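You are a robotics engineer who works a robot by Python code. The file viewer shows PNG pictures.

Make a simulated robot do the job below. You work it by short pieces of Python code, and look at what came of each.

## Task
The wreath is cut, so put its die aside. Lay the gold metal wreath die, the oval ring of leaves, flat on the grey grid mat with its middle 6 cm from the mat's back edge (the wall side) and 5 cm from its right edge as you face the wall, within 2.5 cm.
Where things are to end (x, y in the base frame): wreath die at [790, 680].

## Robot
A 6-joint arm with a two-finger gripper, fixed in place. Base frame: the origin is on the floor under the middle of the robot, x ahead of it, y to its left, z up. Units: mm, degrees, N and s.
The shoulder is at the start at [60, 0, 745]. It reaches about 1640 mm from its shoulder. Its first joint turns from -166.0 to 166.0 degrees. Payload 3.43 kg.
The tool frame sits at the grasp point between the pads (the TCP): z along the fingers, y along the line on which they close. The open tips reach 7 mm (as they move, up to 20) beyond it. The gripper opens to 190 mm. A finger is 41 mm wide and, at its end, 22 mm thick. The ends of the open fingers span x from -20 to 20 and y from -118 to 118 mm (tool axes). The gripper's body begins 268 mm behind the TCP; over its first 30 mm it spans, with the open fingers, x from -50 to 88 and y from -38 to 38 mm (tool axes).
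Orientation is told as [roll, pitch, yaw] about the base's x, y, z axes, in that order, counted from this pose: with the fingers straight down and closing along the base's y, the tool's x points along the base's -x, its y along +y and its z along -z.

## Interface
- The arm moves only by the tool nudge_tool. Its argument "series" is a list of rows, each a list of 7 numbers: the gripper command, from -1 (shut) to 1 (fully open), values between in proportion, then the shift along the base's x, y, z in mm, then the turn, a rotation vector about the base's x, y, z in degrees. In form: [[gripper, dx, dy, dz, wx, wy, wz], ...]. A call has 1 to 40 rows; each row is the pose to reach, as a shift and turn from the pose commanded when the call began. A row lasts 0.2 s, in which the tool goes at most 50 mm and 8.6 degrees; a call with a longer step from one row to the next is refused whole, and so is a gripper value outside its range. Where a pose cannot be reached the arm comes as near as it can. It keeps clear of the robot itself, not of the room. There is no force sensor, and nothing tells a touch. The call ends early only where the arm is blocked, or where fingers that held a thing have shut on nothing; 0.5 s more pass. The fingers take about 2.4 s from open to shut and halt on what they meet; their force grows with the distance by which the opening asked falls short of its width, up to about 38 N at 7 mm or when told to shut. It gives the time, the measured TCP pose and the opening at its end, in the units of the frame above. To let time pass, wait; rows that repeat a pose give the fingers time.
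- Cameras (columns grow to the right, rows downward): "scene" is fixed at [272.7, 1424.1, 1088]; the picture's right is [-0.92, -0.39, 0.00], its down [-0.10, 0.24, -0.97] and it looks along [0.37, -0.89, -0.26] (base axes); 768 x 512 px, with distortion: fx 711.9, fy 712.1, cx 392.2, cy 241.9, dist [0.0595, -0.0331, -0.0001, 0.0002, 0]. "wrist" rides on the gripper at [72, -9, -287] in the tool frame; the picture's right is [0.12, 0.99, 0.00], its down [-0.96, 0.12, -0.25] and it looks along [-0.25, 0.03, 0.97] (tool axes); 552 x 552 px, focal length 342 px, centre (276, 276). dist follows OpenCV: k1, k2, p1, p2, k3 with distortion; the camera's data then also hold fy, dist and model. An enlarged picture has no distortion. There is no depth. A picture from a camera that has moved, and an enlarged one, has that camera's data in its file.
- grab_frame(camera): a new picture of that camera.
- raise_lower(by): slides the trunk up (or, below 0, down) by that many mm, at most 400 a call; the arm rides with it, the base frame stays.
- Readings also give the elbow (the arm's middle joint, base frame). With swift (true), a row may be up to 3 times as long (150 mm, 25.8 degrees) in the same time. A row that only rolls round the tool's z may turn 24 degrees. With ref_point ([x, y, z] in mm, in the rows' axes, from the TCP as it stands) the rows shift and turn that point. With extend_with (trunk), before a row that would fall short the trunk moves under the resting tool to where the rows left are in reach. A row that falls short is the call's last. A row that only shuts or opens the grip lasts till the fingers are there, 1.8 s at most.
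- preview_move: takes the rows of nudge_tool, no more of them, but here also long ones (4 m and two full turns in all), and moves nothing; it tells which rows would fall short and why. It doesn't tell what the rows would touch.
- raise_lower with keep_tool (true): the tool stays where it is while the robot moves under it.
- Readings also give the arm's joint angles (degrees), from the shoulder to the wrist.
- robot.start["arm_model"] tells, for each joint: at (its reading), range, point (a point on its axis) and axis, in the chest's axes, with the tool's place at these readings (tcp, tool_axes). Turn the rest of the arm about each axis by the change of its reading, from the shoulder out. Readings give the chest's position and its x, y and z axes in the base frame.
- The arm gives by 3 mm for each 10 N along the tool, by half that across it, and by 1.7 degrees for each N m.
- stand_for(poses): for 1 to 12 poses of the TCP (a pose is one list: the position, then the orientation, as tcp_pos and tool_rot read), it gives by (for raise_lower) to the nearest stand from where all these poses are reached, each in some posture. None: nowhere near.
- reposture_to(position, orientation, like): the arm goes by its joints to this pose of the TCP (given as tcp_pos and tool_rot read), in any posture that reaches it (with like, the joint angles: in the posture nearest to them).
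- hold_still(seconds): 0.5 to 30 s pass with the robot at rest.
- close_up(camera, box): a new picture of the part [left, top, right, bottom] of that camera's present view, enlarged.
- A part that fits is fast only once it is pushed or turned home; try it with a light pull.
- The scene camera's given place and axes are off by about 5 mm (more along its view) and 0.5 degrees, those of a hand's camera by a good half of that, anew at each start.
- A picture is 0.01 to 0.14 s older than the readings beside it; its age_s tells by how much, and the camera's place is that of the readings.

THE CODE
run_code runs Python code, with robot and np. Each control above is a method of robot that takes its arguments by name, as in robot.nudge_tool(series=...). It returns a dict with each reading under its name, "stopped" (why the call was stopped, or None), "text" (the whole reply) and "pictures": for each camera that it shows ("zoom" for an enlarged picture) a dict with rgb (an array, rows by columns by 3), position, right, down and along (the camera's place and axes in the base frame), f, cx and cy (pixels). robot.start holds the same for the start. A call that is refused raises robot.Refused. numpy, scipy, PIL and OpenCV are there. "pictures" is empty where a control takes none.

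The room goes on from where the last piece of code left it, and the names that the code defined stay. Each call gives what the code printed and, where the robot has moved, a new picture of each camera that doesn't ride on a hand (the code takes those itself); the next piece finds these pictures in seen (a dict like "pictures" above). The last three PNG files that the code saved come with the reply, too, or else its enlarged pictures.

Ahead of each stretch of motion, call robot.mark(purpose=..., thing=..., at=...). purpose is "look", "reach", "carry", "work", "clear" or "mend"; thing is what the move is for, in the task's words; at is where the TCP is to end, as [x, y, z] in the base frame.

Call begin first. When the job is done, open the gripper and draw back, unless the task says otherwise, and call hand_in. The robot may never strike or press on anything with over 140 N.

Request:
begin()

```text
The code runs in /workdir/runs/start0.
time: 0.0
tcp_pos: [571.6, 389.4, 971.2]
tool_rot: [0.0, 0.0, 0.0]
opening: 190.4
joint angles: [-37.3, 6.9, 0.0, 94.6, 0.0, 78.5, 37.2]
elbow: [162.6, 79.0, 1440.9]
trunk travel left (down, up): [-120.0, 120.0]
chest position: [-0.3, 0.0, 744.4]
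chest axes: [[1.0, 0.0004, 0.0], [-0.0004, 1.0, -0.0002], [0.0, 0.0002, 1.0]]
at 0 s; pictures: scene
```

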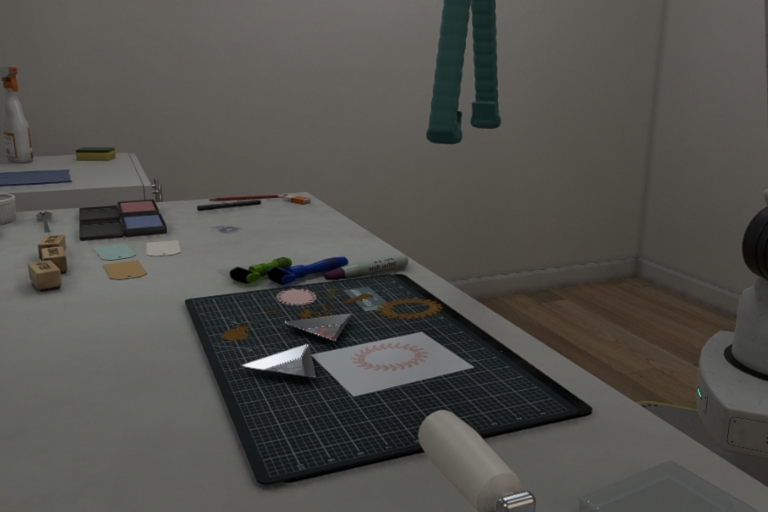

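```python
from PIL import Image
print(robot.start.keys())
print(robot.start['text'])
print(robot.start['arm_model'])
w=robot.grab_frame(camera='wrist')
print(w['text'])
pw=w['pictures']['wrist']
print({k:v for k,v in pw.items() if k!='rgb'})
Image.fromarray(pw['rgb']).resize((1104,1104),Image.LANCZOS).save('w0.png')
z=robot.close_up(camera='scene',box=[170,230,610,500])
pz=z['pictures']['zoom']
print({k:v for k,v in pz.items() if k!='rgb'},pz['rgb'].shape)
Image.fromarray(pz['rgb']).save('z0.png')
z1=robot.close_up(camera='scene',box=[335,268,463,353])
pz1=z1['pictures']['zoom']
Image.fromarray(pz1['rgb']).save('z1.png')
```

```text
dict_keys(['stopped', 'text', 'time', 'tcp_pos', 'tool_rot', 'opening', 'joint angles', 'elbow', 'trunk travel left (down, up)', 'chest position', 'chest axes', 'pictures', 'arm_model'])
time: 0.0
tcp_pos: [571.6, 389.4, 971.2]
tool_rot: [0.0, 0.0, 0.0]
opening: 190.4
joint angles: [-37.3, 6.9, 0.0, 94.6, 0.0, 78.5, 37.2]
elbow: [162.6, 79.0, 1440.9]
trunk travel left (down, up): [-120.0, 120.0]
chest position: [-0.3, 0.0, 744.4]
chest axes: [[1.0, 0.0004, 0.0], [-0.0004, 1.0, -0.0002], [0.0, 0.0002, 1.0]]
{'at': [-37.26, 6.88, 0.0, 94.6, 0.0, 78.52, 37.23], 'range': [[-164.0, 164.0], [-84.0, 118.0], [0.0, 0.0], [2.0, 147.0], [-164.0, 164.0], [-115.0, 115.0], [-172.0, 172.0]], 'point': [[60.0, -0.1, -214.3], [60.0, -0.1, 0.1], [80.2, 15.2, 210.9], [165.0, 79.7, 696.9], [300.5, 182.7, 710.9], [572.2, 389.4, 641.6], [572.2, 389.4, 571.6]], 'axis': [[0.0, 0.0002, -1.0], [-0.6054, 0.7959, 0.0001], [0.0, 0.0, 0.0], [-0.6054, 0.7959, 0.0001], [0.78, 0.5933, -0.199], [-0.6054, 0.7959, 0.0001], [0.0, 0.0001, -1.0]], 'slides': [False, False, False, False, False, False, False], 'tcp': [572.3, 389.5, 226.6], 'tool_axes': [[-1.0, -0.0004, 0.0], [-0.0004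, 1.0, 0.0001], [0.0, 0.0001, -1.0]]}
taken
{'position': array([ 500.9,  382.1, 1259.1]), 'right': array([-0.1202,  0.9928,  0.0012]), 'down': array([0.9618, 0.1161, 0.2478]), 'along': array([ 0.2459,  0.0309, -0.9688]), 'f': 342.2, 'cx': 276.0, 'cy': 276.0, 'age_s': 0.024}
{'position': array([ 272.7, 1424.1, 1088. ]), 'right': array([-0.9228, -0.3854,  0.    ]), 'down': array([-0.0998,  0.239 , -0.9659]), 'along': array([ 0.3722, -0.8913, -0.259 ]), 'f': 1249.3, 'cx': 387.8, 'cy': 41.5, 'age_s': 0.1} (512, 768, 3)
at 0 s; pictures: w0.png, z0.png, z1.png
```

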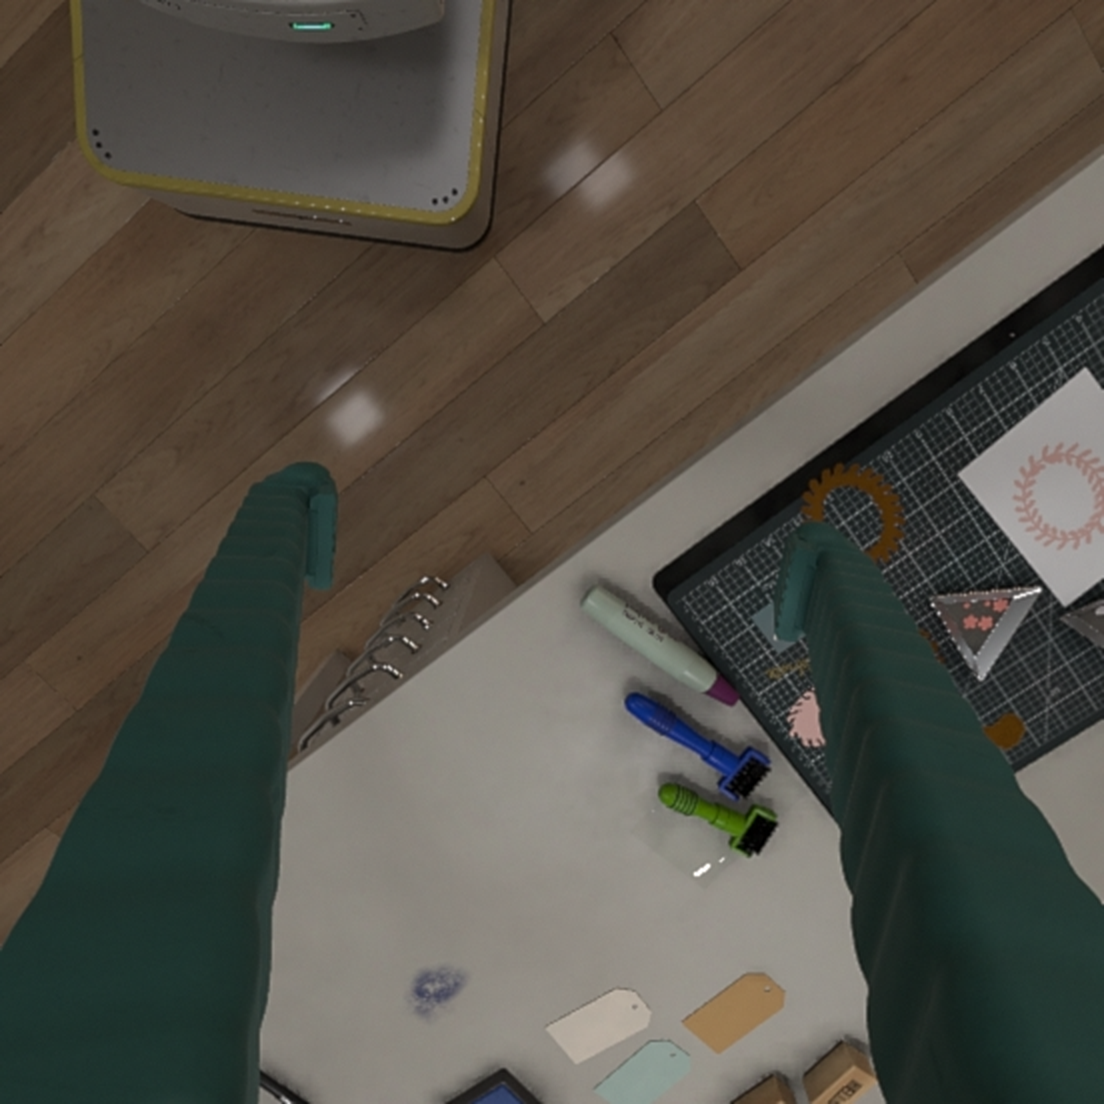

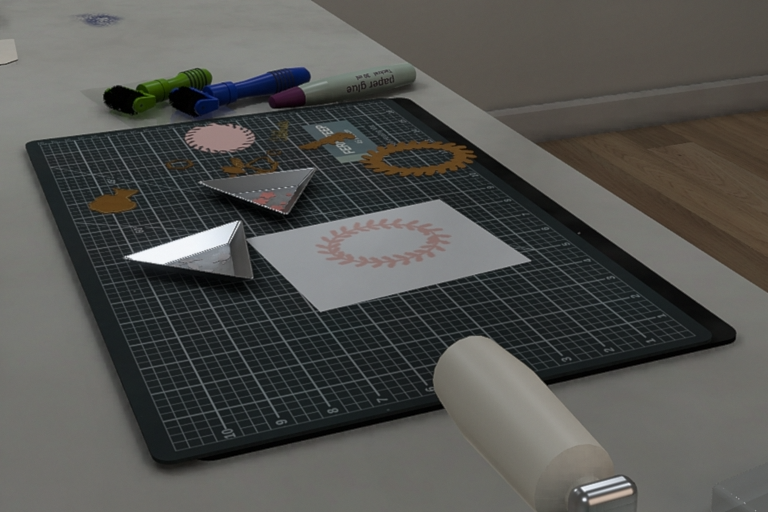

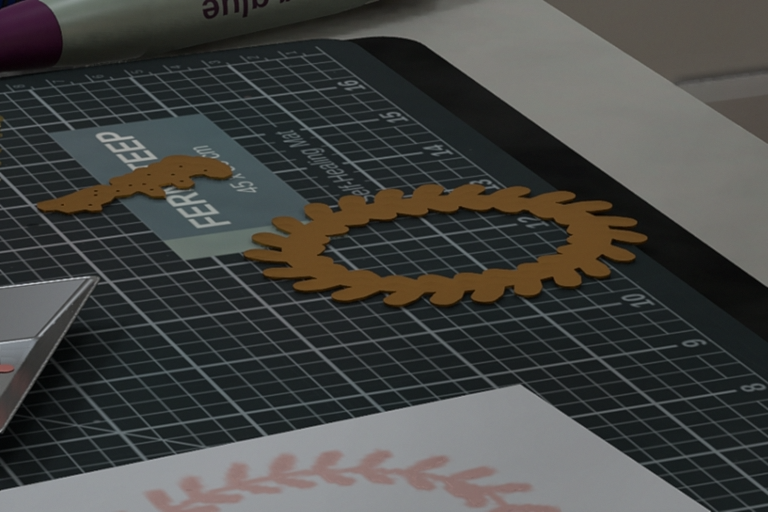

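```python
import cv2
def cu(cam,box,name=None):
    p=robot.close_up(camera=cam,box=box)['pictures']['zoom']
    if name: Image.fromarray(p['rgb']).save(name)
    return p
def ray(p,u,v):
    if 'dist' in p and p['dist'] is not None:
        K=np.array([[p['f'],0,p['cx']],[0,p.get('fy',p['f']),p['cy']],[0,0,1]])
        x,y=cv2.undistortPoints(np.array([[[u,v]]],float),K,np.array(p['dist'],float))[0,0]
    else:
        x,y=(u-p['cx'])/p['f'],(v-p['cy'])/p['f']
    d=p['along']+x*p['right']+y*p['down']
    return np.array(p['position'],float),d/np.linalg.norm(d)
def onz(p,u,v,z):
    o,d=ray(p,u,v); return o+d*(z-o[2])/d[2]
def proj(p,X):
    d=np.array(X,float)-p['position']
    return np.array([p['cx']+p['f']*(d@p['right'])/(d@p['along']),p['cy']+p['f']*(d@p['down'])/(d@p['along'])])
def tri(*obs):
    A=np.zeros((3,3));b=np.zeros(3);rs=[]
    for p,u,v in obs:
        o,d=ray(p,u,v);M=np.eye(3)-np.outer(d,d);A+=M;b+=M@o;rs.append((o,M))
    X=np.linalg.solve(A,b)
    return X,[float(np.linalg.norm(M@(X-o))) for o,M in rs]
wa=cu('wrist',[300,160,552,412],'wa.png')
wb=cu('wrist',[380,210,472,302],'wb.png')
zb=cu('scene',[180,275,340,382],'zb.png')
print(wa['rgb'].shape)
print(robot.start['pictures']['scene'].keys())
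```

```text
(552, 552, 3)
dict_keys(['position', 'right', 'down', 'along', 'f', 'cx', 'cy', 'fy', 'dist', 'model', 'age_s', 'rgb'])
at 0 s; pictures: wa.png, wb.png, zb.png
```

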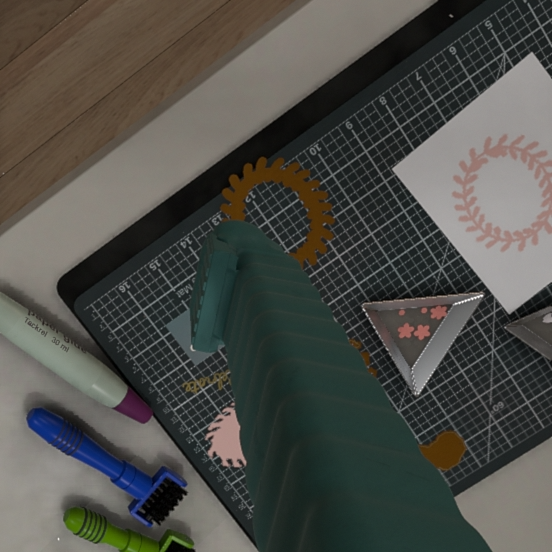

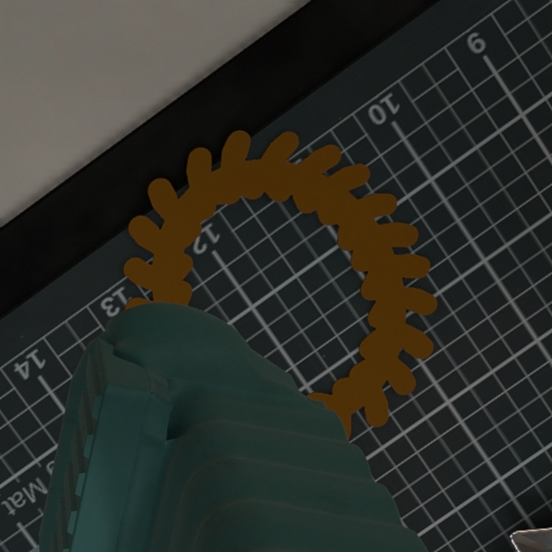

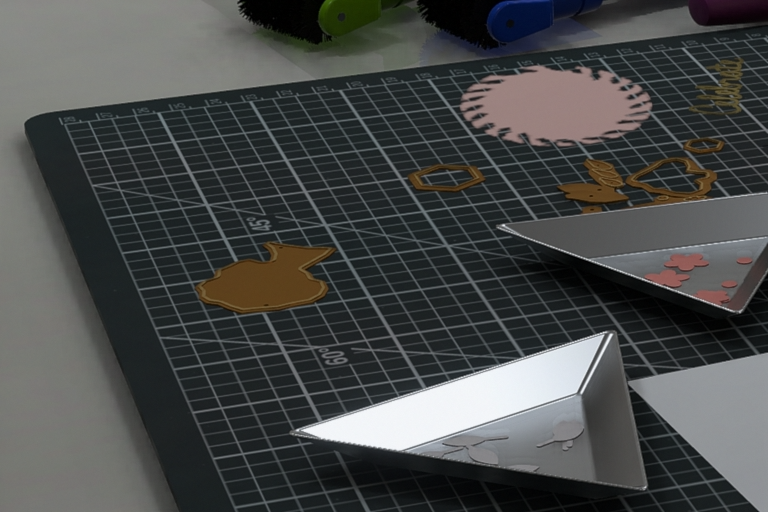

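```python
print(tri((wa,393,169),(pz1,520,384)))
print(tri((wa,531,54),(pz,531,261)))
print(tri((wa,509,314),(zb,629,382)))
print(tri((wa,362,304),(pz1,97,277)))
print(tri((wa,416,395),(zb,497,226)))
print('10',tri((wb,383,107),(pz1,633,300)))
print('9',tri((wb,476,43),(pz1,692,344)))
print('14',tri((wb,30,363),(pz1,435,151)))
print('12',tri((wb,206,238),(pz1,530,222)))
```

```text
(array([538.19465059, 684.80691275, 766.3843562 ]), [5.255074150427776, 5.255074150427907])
(array([455.30354507, 752.16839525, 765.75395249]), [4.418646983730394, 4.418646983730205])
(array([626.70199247, 793.16358651, 765.75118209]), [4.8776896714022975, 4.877689671402482])
(array([630.48254578, 684.50052289, 774.18364532]), [5.642892603482272, 5.642892603482188])
(array([691.91661069, 740.48902713, 773.88769524]), [5.839593893326268, 5.839593893326094])
10 (array([532.19907437, 630.86501754, 765.69940294]), [6.179330484924488, 6.179330484924302])
9 (array([514.07254199, 648.93159427, 765.62055104]), [5.517897399786796, 5.517897399786898])
14 (array([604.53187374, 559.64396373, 765.3449813 ]), [6.188120706640205, 6.1881207066402615])
12 (array([568.25622359, 595.72332334, 765.72401455]), [5.941136396298105, 5.941136396298077])
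at 0 s; pictures: none, as the robot has not moved
```

```python
zf=cu('scene',[400,70,528,155],'zf.png')
wl=cu('wrist',[100,215,192,307],'wl.png')
wr=cu('wrist',[365,245,457,337],'wr.png')
```

```text
at 0 s; pictures: zf.png, wl.png, wr.png
```

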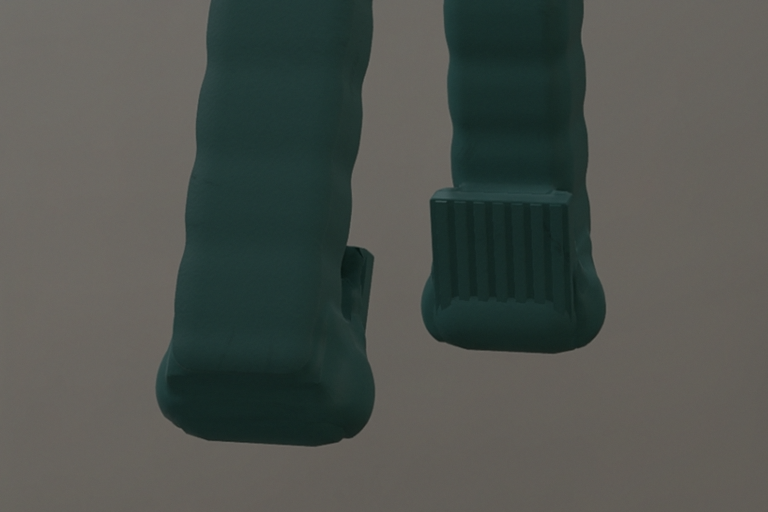

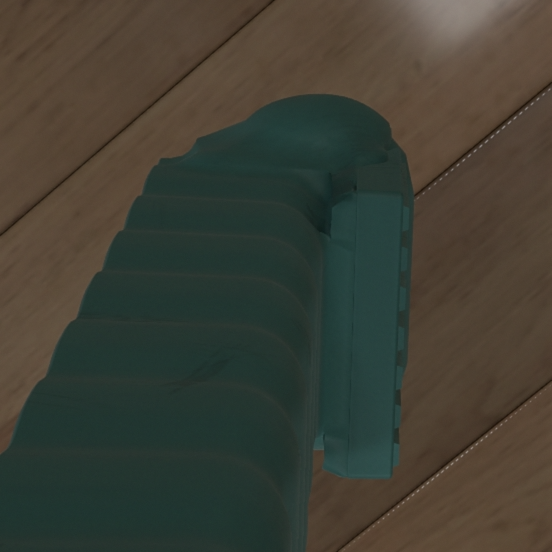

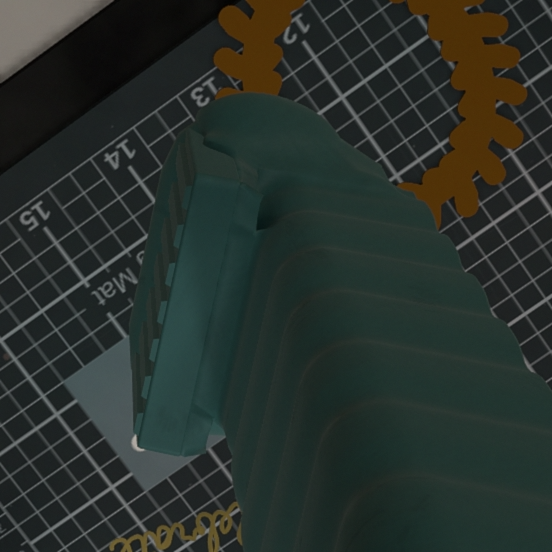

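```python
from scipy.ndimage import map_coordinates
from scipy.spatial.transform import Rotation as Rot
def projN(p,X):
    d=X-np.array(p['position'],float)
    w=d@p['along']
    return p['cx']+p['f']*(d@p['right'])/w, p['cy']+p['f']*(d@p['down'])/w
ang=np.radians(-44.6)
eu=np.array([np.cos(ang),np.sin(ang),0]); ev=np.array([-np.sin(ang),np.cos(ang),0])
def topview(p,c,hw,hh,s,z,eu=eu,ev=ev):
    a=(np.arange(int(2*hw*s))/s-hw); b=(hh-np.arange(int(2*hh*s))/s)
    A,B=np.meshgrid(a,b)
    X=np.array([c[0],c[1],z])+A[...,None]*eu+B[...,None]*ev
    u,v=projN(p,X)
    return cv2.remap(p['rgb'],u.astype(np.float32),v.astype(np.float32),cv2.INTER_CUBIC)
C=np.array([640,680.])
t1=topview(pz,C,180,180,3,765.6); t2=topview(wa,C,180,180,3,765.6)
g=lambda im:(255*(im/255.)**0.65).astype(np.uint8)
Image.fromarray(g(t1)).save('t1.png');Image.fromarray(g(t2)).save('t2.png')
```

```text
at 0 s; pictures: t1.png, t2.png
```

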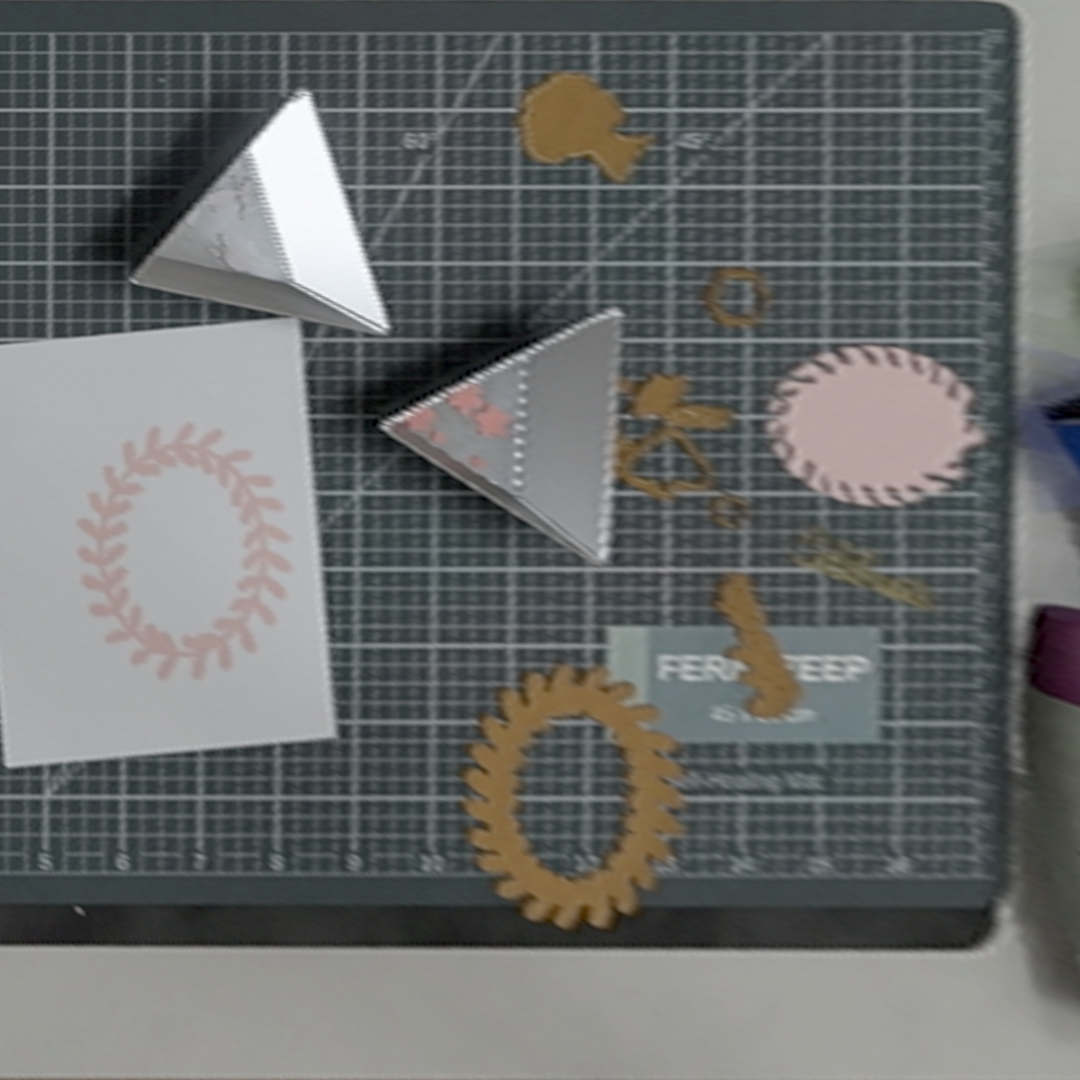

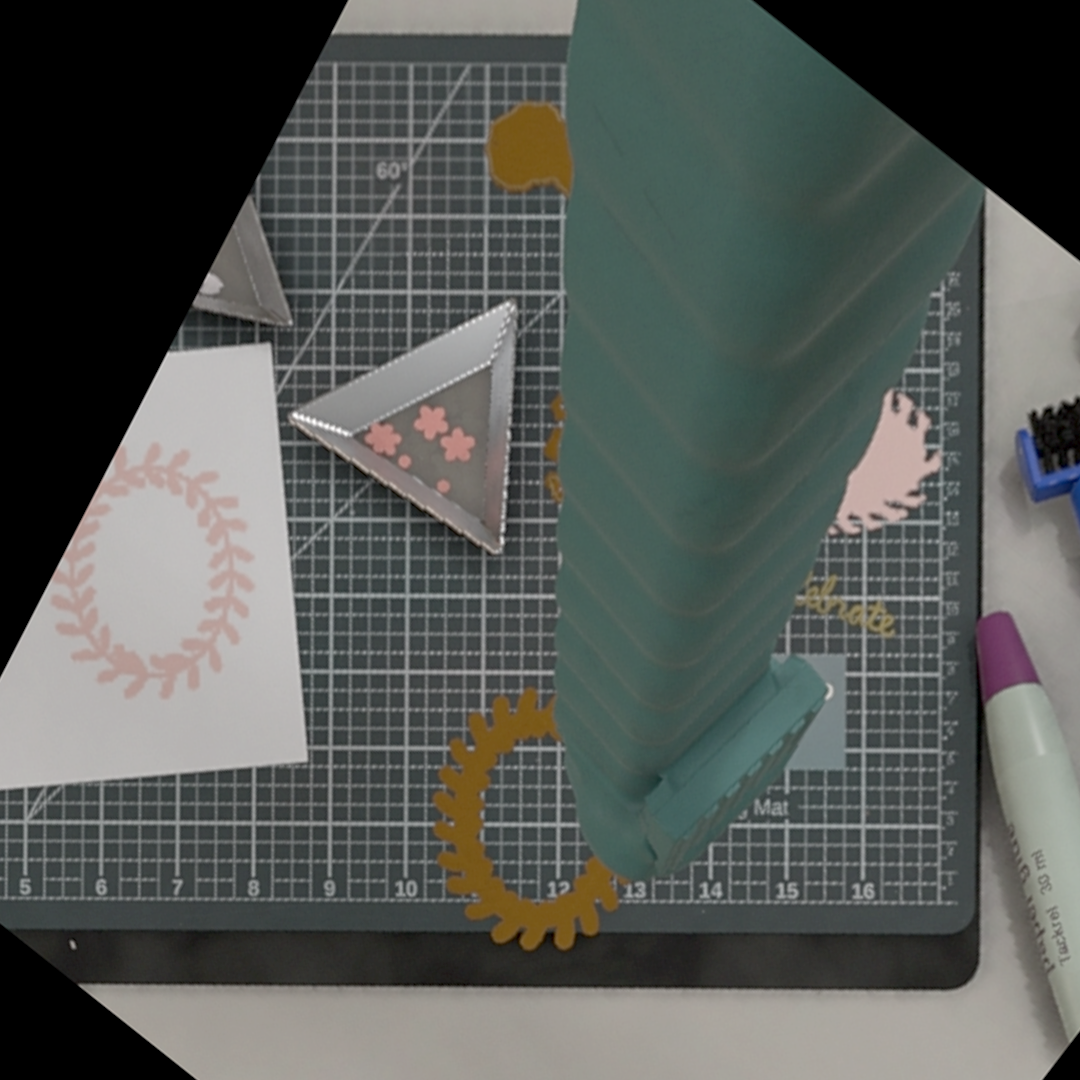

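```python
from scipy.optimize import least_squares
from scipy.ndimage import gaussian_filter1d
# mat frame: origin at grid crossing (12,0); M=(x,y,z,yaw)
def matX(M,a,b,h=0):
    c,s=np.cos(M[3]),np.sin(M[3]); a=np.asarray(a,float);b=np.asarray(b,float)
    return np.stack([M[0]+c*a-s*b,M[1]+s*a+c*b,M[2]+h+0*a],-1)
def corr(p,e):
    R=Rot.from_rotvec(np.radians(e[3:6])).as_matrix()
    q=dict(p); q['position']=np.array(p['position'])+e[:3]
    for k in('right','down','along'): q[k]=R@p[k]
    return q
def fitcam(p,M,ab,uv,e0=np.zeros(6)):
    def r(e):
        u,v=projN(corr(p,e),matX(M,ab[:,0],ab[:,1]));return np.r_[u-uv[:,0],v-uv[:,1],e[:3]/50,e[3:]/5]
    return least_squares(r,e0,loss='soft_l1',f_scale=0.5).x
def tv2X(x,y): return np.array([C[0],C[1],765.6])+(x/3-180)*eu+(180-y/3)*ev
M0=np.r_[tv2X(557,901),np.radians(-44.9)]
ab=np.array([[5,0],[16,0],[9,10],[10,4],[16,4]],float);ab[:,0]-=12;ab*=25.4
ew=fitcam(wa,M0,ab,np.array([proj(wa,tv2X(*q)) for q in [(25,898),(863,903),(334,139),(407,595),(864,598)]]))
ab=np.array([[5,0],[16,0],[5,10],[16,10],[10,4]],float);ab[:,0]-=12;ab*=25.4
es=fitcam(pz,M0,ab,np.array([proj(pz,tv2X(*q)) for q in [(44,872),(898,877),(52,110),(908,107),(434,568)]]))
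print(ew,es)
def detect(p,e,M,rng=3.0):
    q=corr(p,e); gray=p['rgb'].astype(float).mean(2); H,W=gray.shape; out=[]
    s=np.arange(-9,9.01,0.1)
    for i in range(1,17):
        for j in range(1,11):
            a0,b0=(i-12)*25.4,j*25.4
            A,B=np.meshgrid(a0+s,b0+s); u,v=projN(q,matX(M,A,B))
            if u.min()<1 or v.min()<1 or u.max()>W-2 or v.max()>H-2: continue
            P=map_coordinates(gray,[v,u],order=1)
            pa=np.median(P,0);pb=np.median(P,1)
            mod=np.maximum(pa[None,:],pb[:,None])
            if P.std()<3 or np.corrcoef(mod.ravel(),P.ravel())[0,1]<0.8 or np.median(P)>70: continue
            r=[]
            for pr in(pa,pb):
                sm=gaussian_filter1d(pr,4); m=np.abs(s)<=rng; k=np.where(m)[0][np.argmax(sm[m])]
                if sm[k]<sm.max()-1e-6 or sm[k]-np.median(sm)<15: break
                w=np.clip(pr[k-14:k+15]-(np.median(pr)+0.3*(pr[k]-np.median(pr))),0,None)
                r.append((w*s[k-14:k+15]).sum()/w.sum())
            if len(r)<2: continue
            uu,vv=projN(q,matX(M,a0+r[0],b0+r[1])); out.append([a0,b0,uu,vv])
    return np.array(out).reshape(-1,4)
sviews=[pz1,zb]+[cu('scene',b) for b in ([220,370,400,490],[400,340,580,460],[300,270,480,390])]
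wviews=[wa,wb]+[cu('wrist',b) for b in ([440,130,552,242],[440,230,552,342],[450,300,552,402],[320,250,420,350])]
sd=[detect(p,es,M0) for p in sviews]; wd=[detect(p,ew,M0) for p in wviews]
print([len(d) for d in sd],[len(d) for d in wd])
def resid(views,ds,e,M):
    r=[]
    for p,d in zip(views,ds):
        if len(d)==0: continue
        u,v=projN(corr(p,e),matX(M,d[:,0],d[:,1])); r+= [u-d[:,2],v-d[:,3]]
    return np.concatenate(r)
def full(x):
    M=x[:4];e1=x[4:10];e2=x[10:16]
    return np.r_[resid(sviews,sd,e1,M)/0.4,resid(wviews,wd,e2,M)/0.4,e1[:3]/4,e1[3:]/0.35,e2[:3]/2,e2[3:]/0.2]
sol=least_squares(full,np.r_[M0,es,ew],loss='soft_l1',f_scale=2)
x=sol.x;np.set_printoptions(precision=2,suppress=True)
M1=x[:4];es=x[4:10];ew=x[10:]
print(M1,np.degrees(M1[3]),es,ew)
print(resid(sviews,sd,es,M1).std(),resid(wviews,wd,ew,M1).std())
print(np.sqrt(np.diag(np.linalg.inv(sol.jac.T@sol.jac))))
```

```text
[-0.4948331  -0.36550167  0.00227225  0.05220054 -0.03213195  0.01541543] [-1.40398067 -2.16088642 -1.04484397 -0.08829476  0.46367945 -0.50444839]
[17, 26, 21, 15, 23] [27, 5, 5, 12, 7, 5]
[560.79 592.23 766.28  -0.78] -44.90711620164442 [-2.03 -0.17  0.39 -0.04  0.37 -0.4 ] [ 0.5   0.04 -0.1   0.19 -0.05  0.02]
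0.14628991228941957 0.1861742200434229
[1.84 1.82 1.8  0.   2.83 1.86 1.8  0.01 0.01 0.15 1.89 1.79 1.79 0.03
 0.03 0.15]
at 0 s; pictures: 015_zoom.png, 016_zoom.png, 017_zoom.png
```

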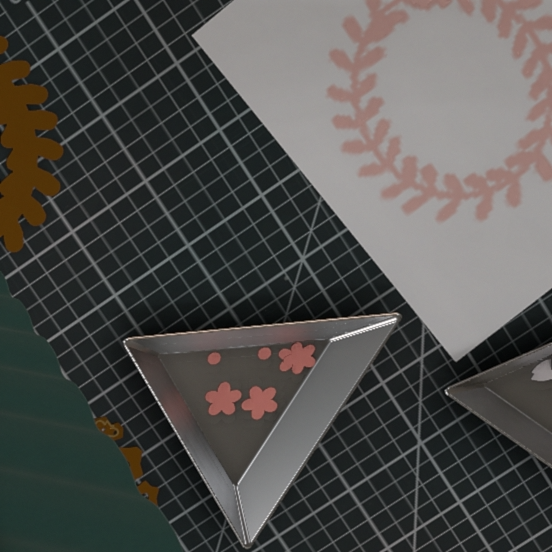

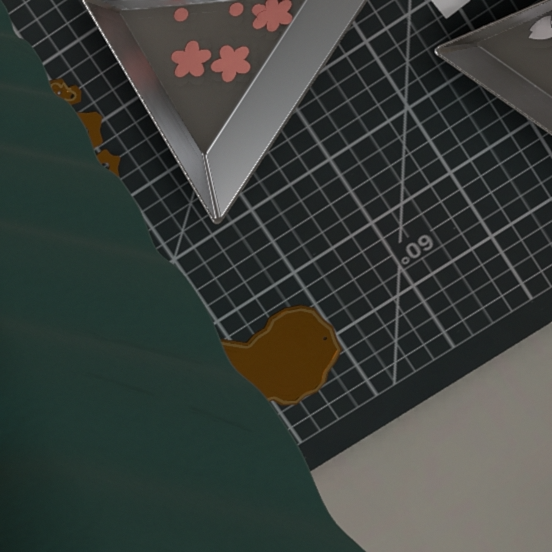

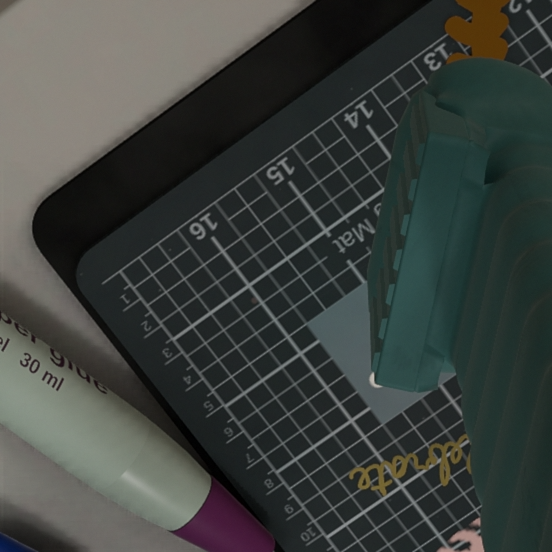

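```python
eu=np.array([np.cos(M1[3]),np.sin(M1[3]),0]); ev=np.array([-eu[1],eu[0],0])
S=lambda p:corr(p,es)
Wc=lambda p:corr(p,ew)
tcp=np.array(robot.start['tcp_pos'])
# far finger (y-): pad's upper corners
print('pad top +x',tri((S(zf),431,199),(Wc(wl),394,476))[0]-tcp,tri((S(zf),431,199),(Wc(wl),394,476))[1])
print('pad top -x',tri((S(zf),568,204),(Wc(wl),403,195))[0]-tcp,tri((S(zf),568,204),(Wc(wl),403,195))[1])
def ony(p,u,v,y):
    o,d=ray(p,u,v); return o+d*(y-o[1])/d[1]
for uv in [(440,297),(568,304),(421,310),(606,315),(445,342),(470,350),(555,353),(585,346)]:
    print(uv,ony(S(zf),*uv,tcp[1]-95)-tcp,ony(S(zf),*uv,tcp[1]-106)-tcp)
for uv in [(165,375),(322,380),(156,388),(375,395),(185,432),(210,441),(318,446),(350,437)]:
    print(uv,ony(S(zf),*uv,tcp[1]+118)-tcp,ony(S(zf),*uv,tcp[1]+106)-tcp)
c0=matX(M1,0,25)
t=topview(S(pz1),c0,70,70,7,M1[2]+1,eu,ev);t2=topview(Wc(wb),c0,70,70,7,M1[2]+1,eu,ev)
Image.fromarray(g(((t.astype(int)+t2)//2))).save('t1.png')
Image.fromarray(g(pz1['rgb'][160:320,230:660])).resize((430*3,160*3),Image.LANCZOS).save('d.png')
f=(255*np.clip(zf['rgb'][170:470,140:620]/110.,0,1)**0.8).astype(np.uint8)
Image.fromarray(f).resize((1440,900),Image.LANCZOS).save('f.png')
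```

```text
pad top +x [ 18.73 -81.24  34.99] [0.1799179769764189, 0.17991797697638465]
pad top -x [-18.16 -81.69  34.89] [0.3160810745838645, 0.31608107458354673]
(440, 297) [ 19.03 -95.     8.04] [  22.15 -106.      6.98]
(568, 304) [-16.29 -95.     7.66] [ -13.52 -106.      6.59]
(421, 310) [ 24.21 -95.     4.34] [  27.37 -106.      3.25]
(606, 315) [-26.74 -95.     5.2 ] [ -24.07 -106.      4.11]
(445, 342) [ 17.19 -95.    -3.92] [  20.29 -106.     -5.1 ]
(470, 350) [ 10.15 -95.    -5.75] [  13.18 -106.     -6.94]
(555, 353) [-13.32 -95.    -5.46] [ -10.52 -106.     -6.66]
(585, 346) [-21.42 -95.    -3.23] [ -18.7 -106.    -4.4]
(165, 375) [ 22.07 118.     8.58] [ 26.3  106.     7.16]
(322, 380) [-14.9  118.     9.26] [-11.15 106.     7.85]
(156, 388) [ 24.16 118.     5.56] [ 28.42 106.     4.1 ]
(375, 395) [-27.24 118.     6.56] [-23.66 106.     5.11]
(185, 432) [ 17.03 118.    -3.97] [ 21.19 106.    -5.56]
(210, 441) [ 11.03 118.    -5.68] [ 15.12 106.    -7.29]
(318, 446) [-14.41 118.    -5.42] [-10.66 106.    -7.02]
(350, 437) [-21.78 118.    -3.01] [-18.12 106.    -4.59]
at 0 s; pictures: t1.png, d.png, f.png
```

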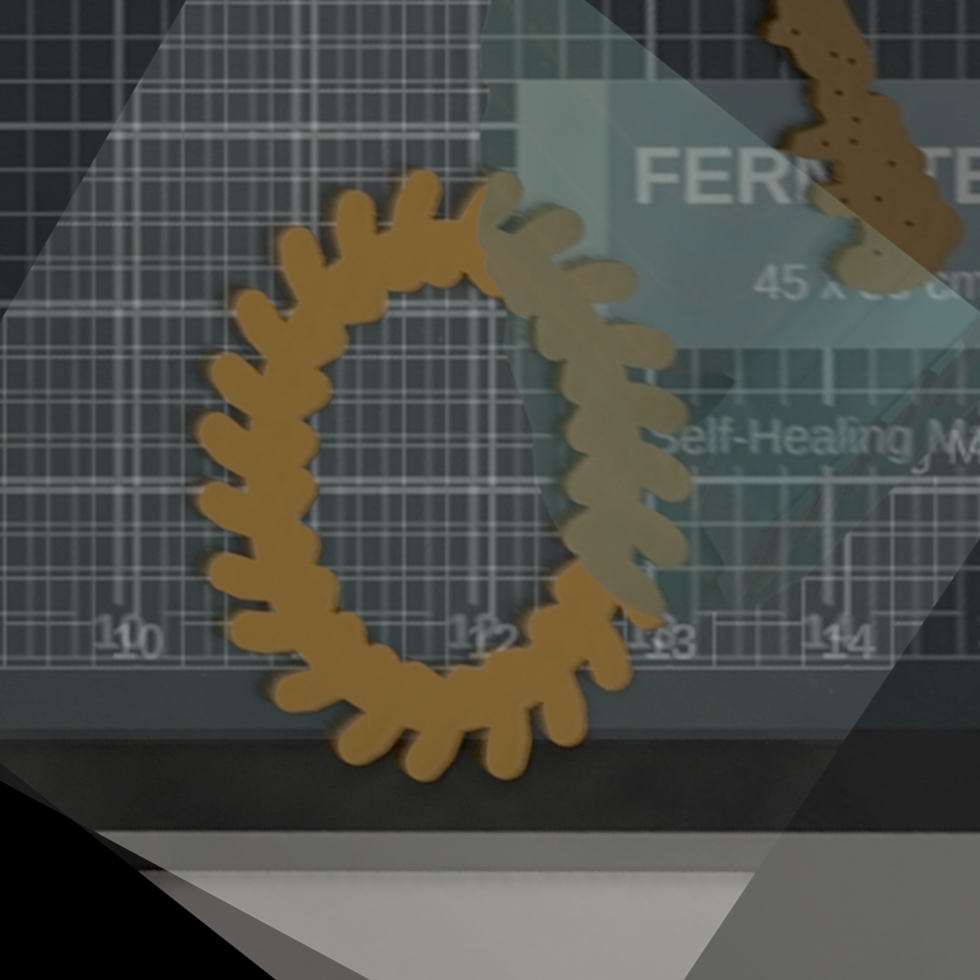

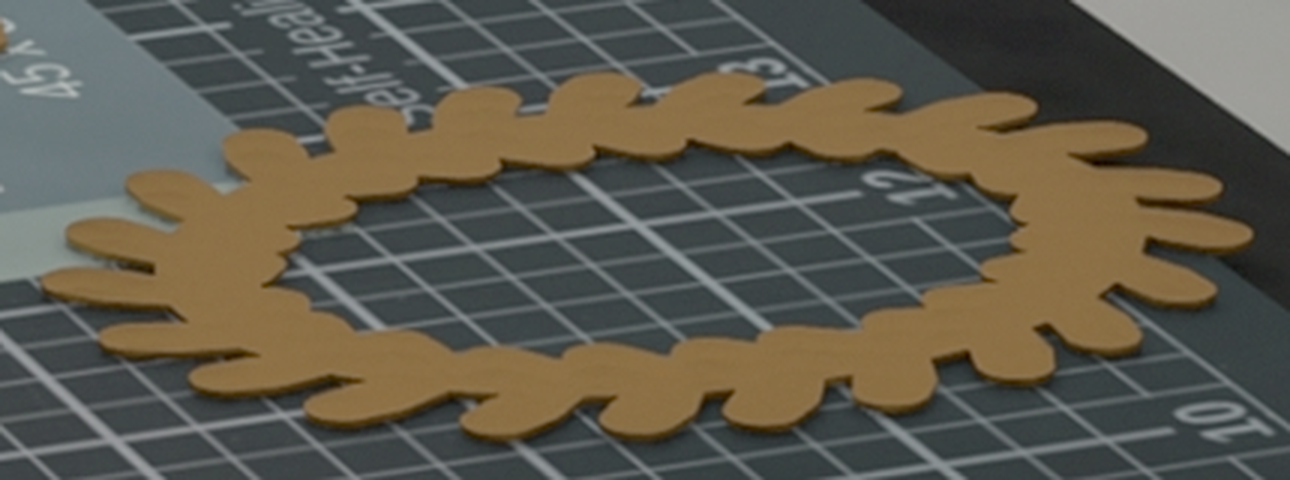

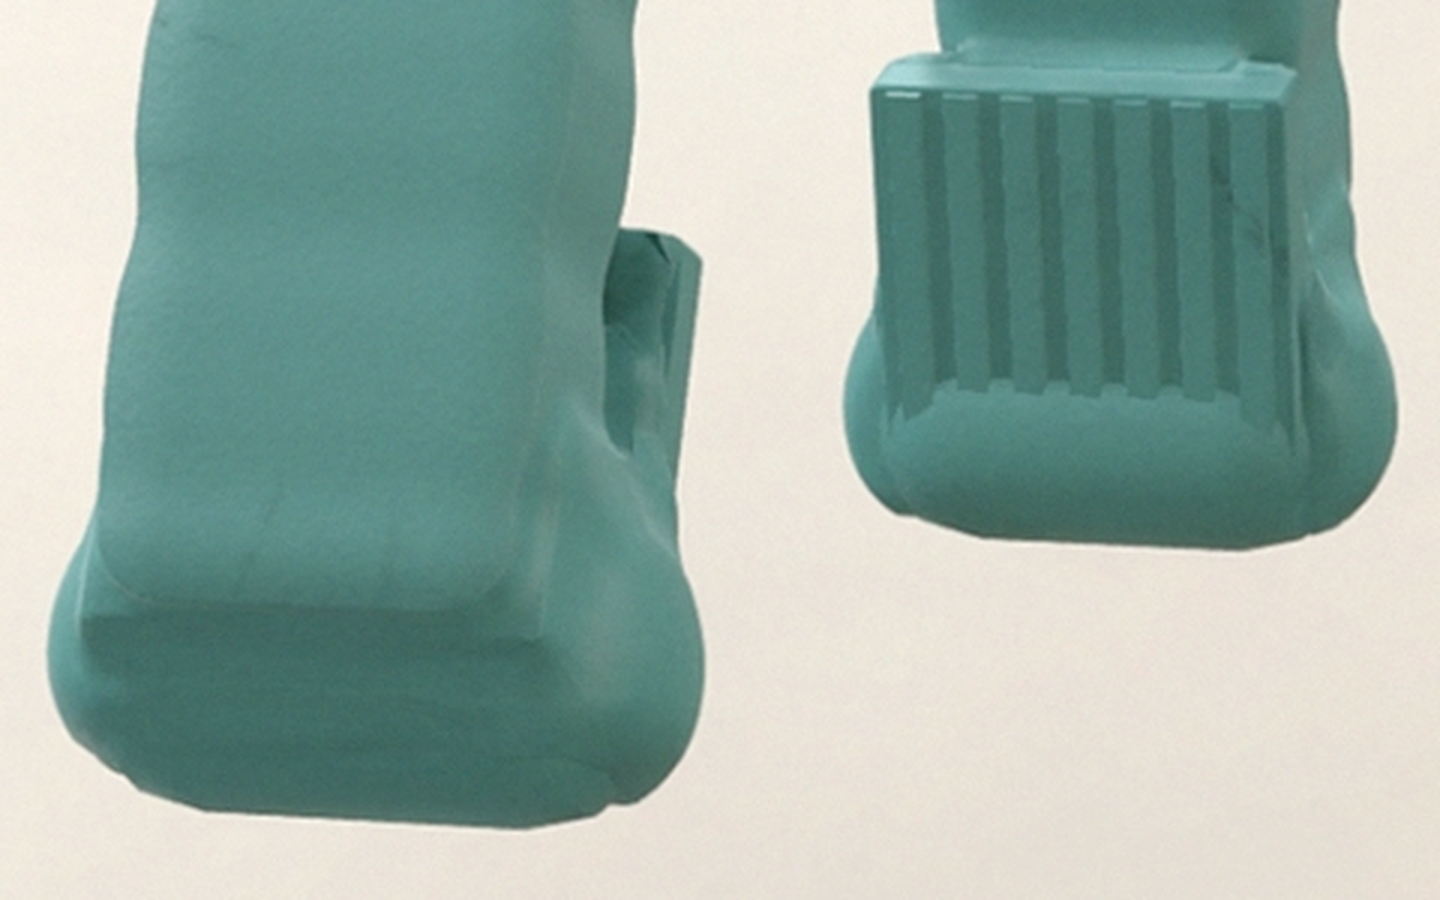

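```python
G=matX(M1,-6.6,26.0); print(G)
yaw=np.degrees(M1[3])+90; print(yaw)
cmd=np.array(robot.start['tcp_pos'],float)
def gv(w): return float(np.clip(2*w/190-1,-1,1))
def ease(t): return t*t*(3-2*t)
def bez(P,n):
    P=[np.array(p,float) for p in P]
    tt=np.linspace(0,1,400)[:,None]
    Q=[p[None,:]+0*tt for p in P]
    while len(Q)>1: Q=[(1-tt)*a+tt*b for a,b in zip(Q[:-1],Q[1:])]
    Q=Q[0]; s=np.r_[0,np.cumsum(np.linalg.norm(np.diff(Q,axis=0),axis=1))]
    ss=ease(np.arange(1,n+1)/n)*s[-1]
    return np.stack([np.interp(ss,s,Q[:,k]) for k in range(3)],1)
H=G+[0,0,18+14]
n=12
pts=bez([cmd,[H[0],H[1],cmd[2]-40],H],n)
rows=[[gv(190+(86-190)*min(1,(i+1)/8)),*(p-cmd),0,0,yaw*ease(min(1,(i+1)/10))] for i,p in enumerate(pts)]
rows=[[float(v) for v in r] for r in rows]
pv=robot.preview_move(series=rows);print(pv['text'])
```

```text
[574.47 615.3  766.28]
45.09288379835558
every row is in reach
at 0 s; pictures: scene
```

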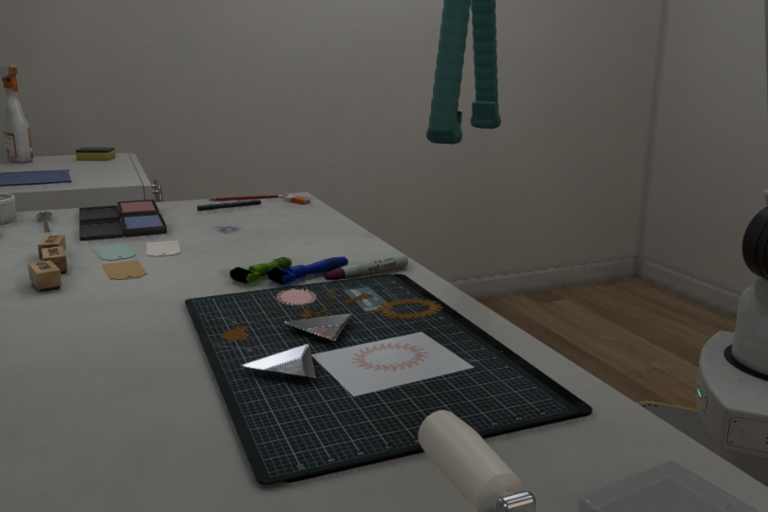

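```python
robot.mark(purpose='reach',thing='gold metal wreath die',at=[float(G[0]),float(G[1]),float(G[2]+17.5)])
r=robot.nudge_tool(series=rows);print(r['text']);cmd=H.copy()
z2=cu('scene',[340,255,488,354]);Image.fromarray(g(z2['rgb'])).resize((1536,1024),Image.LANCZOS).save('a.png')
w2=robot.grab_frame(camera='wrist')['pictures']['wrist'];Image.fromarray(g(w2['rgb'])).resize((1104,1104),Image.LANCZOS).save('b.png')
w3=cu('wrist',[186,176,366,356]);Image.fromarray(g(w3['rgb'])).resize((1104,1104),Image.LANCZOS).save('c.png')
```

```text
time: 2.9
tcp_pos: [574.7, 615.0, 796.3]
tool_rot: [0.1, 0.1, 45.0]
opening: 85.8
joint angles: [-50.0, 22.7, 0.0, 91.5, 0.0, 66.0, 4.9]
elbow: [260.9, 242.3, 1380.6]
joints allow a turn about the tool's z of: [160.0, -170.0]
trunk travel left (down, up): [-120.0, 120.0]
chest position: [-0.3, 0.0, 744.4]
chest axes: [[1.0, 0.0, 0.0], [0.0, 1.0, -0.0003], [0.0, 0.0003, 1.0]]
at 3 s; pictures: scene, a.png, b.png, c.png
```

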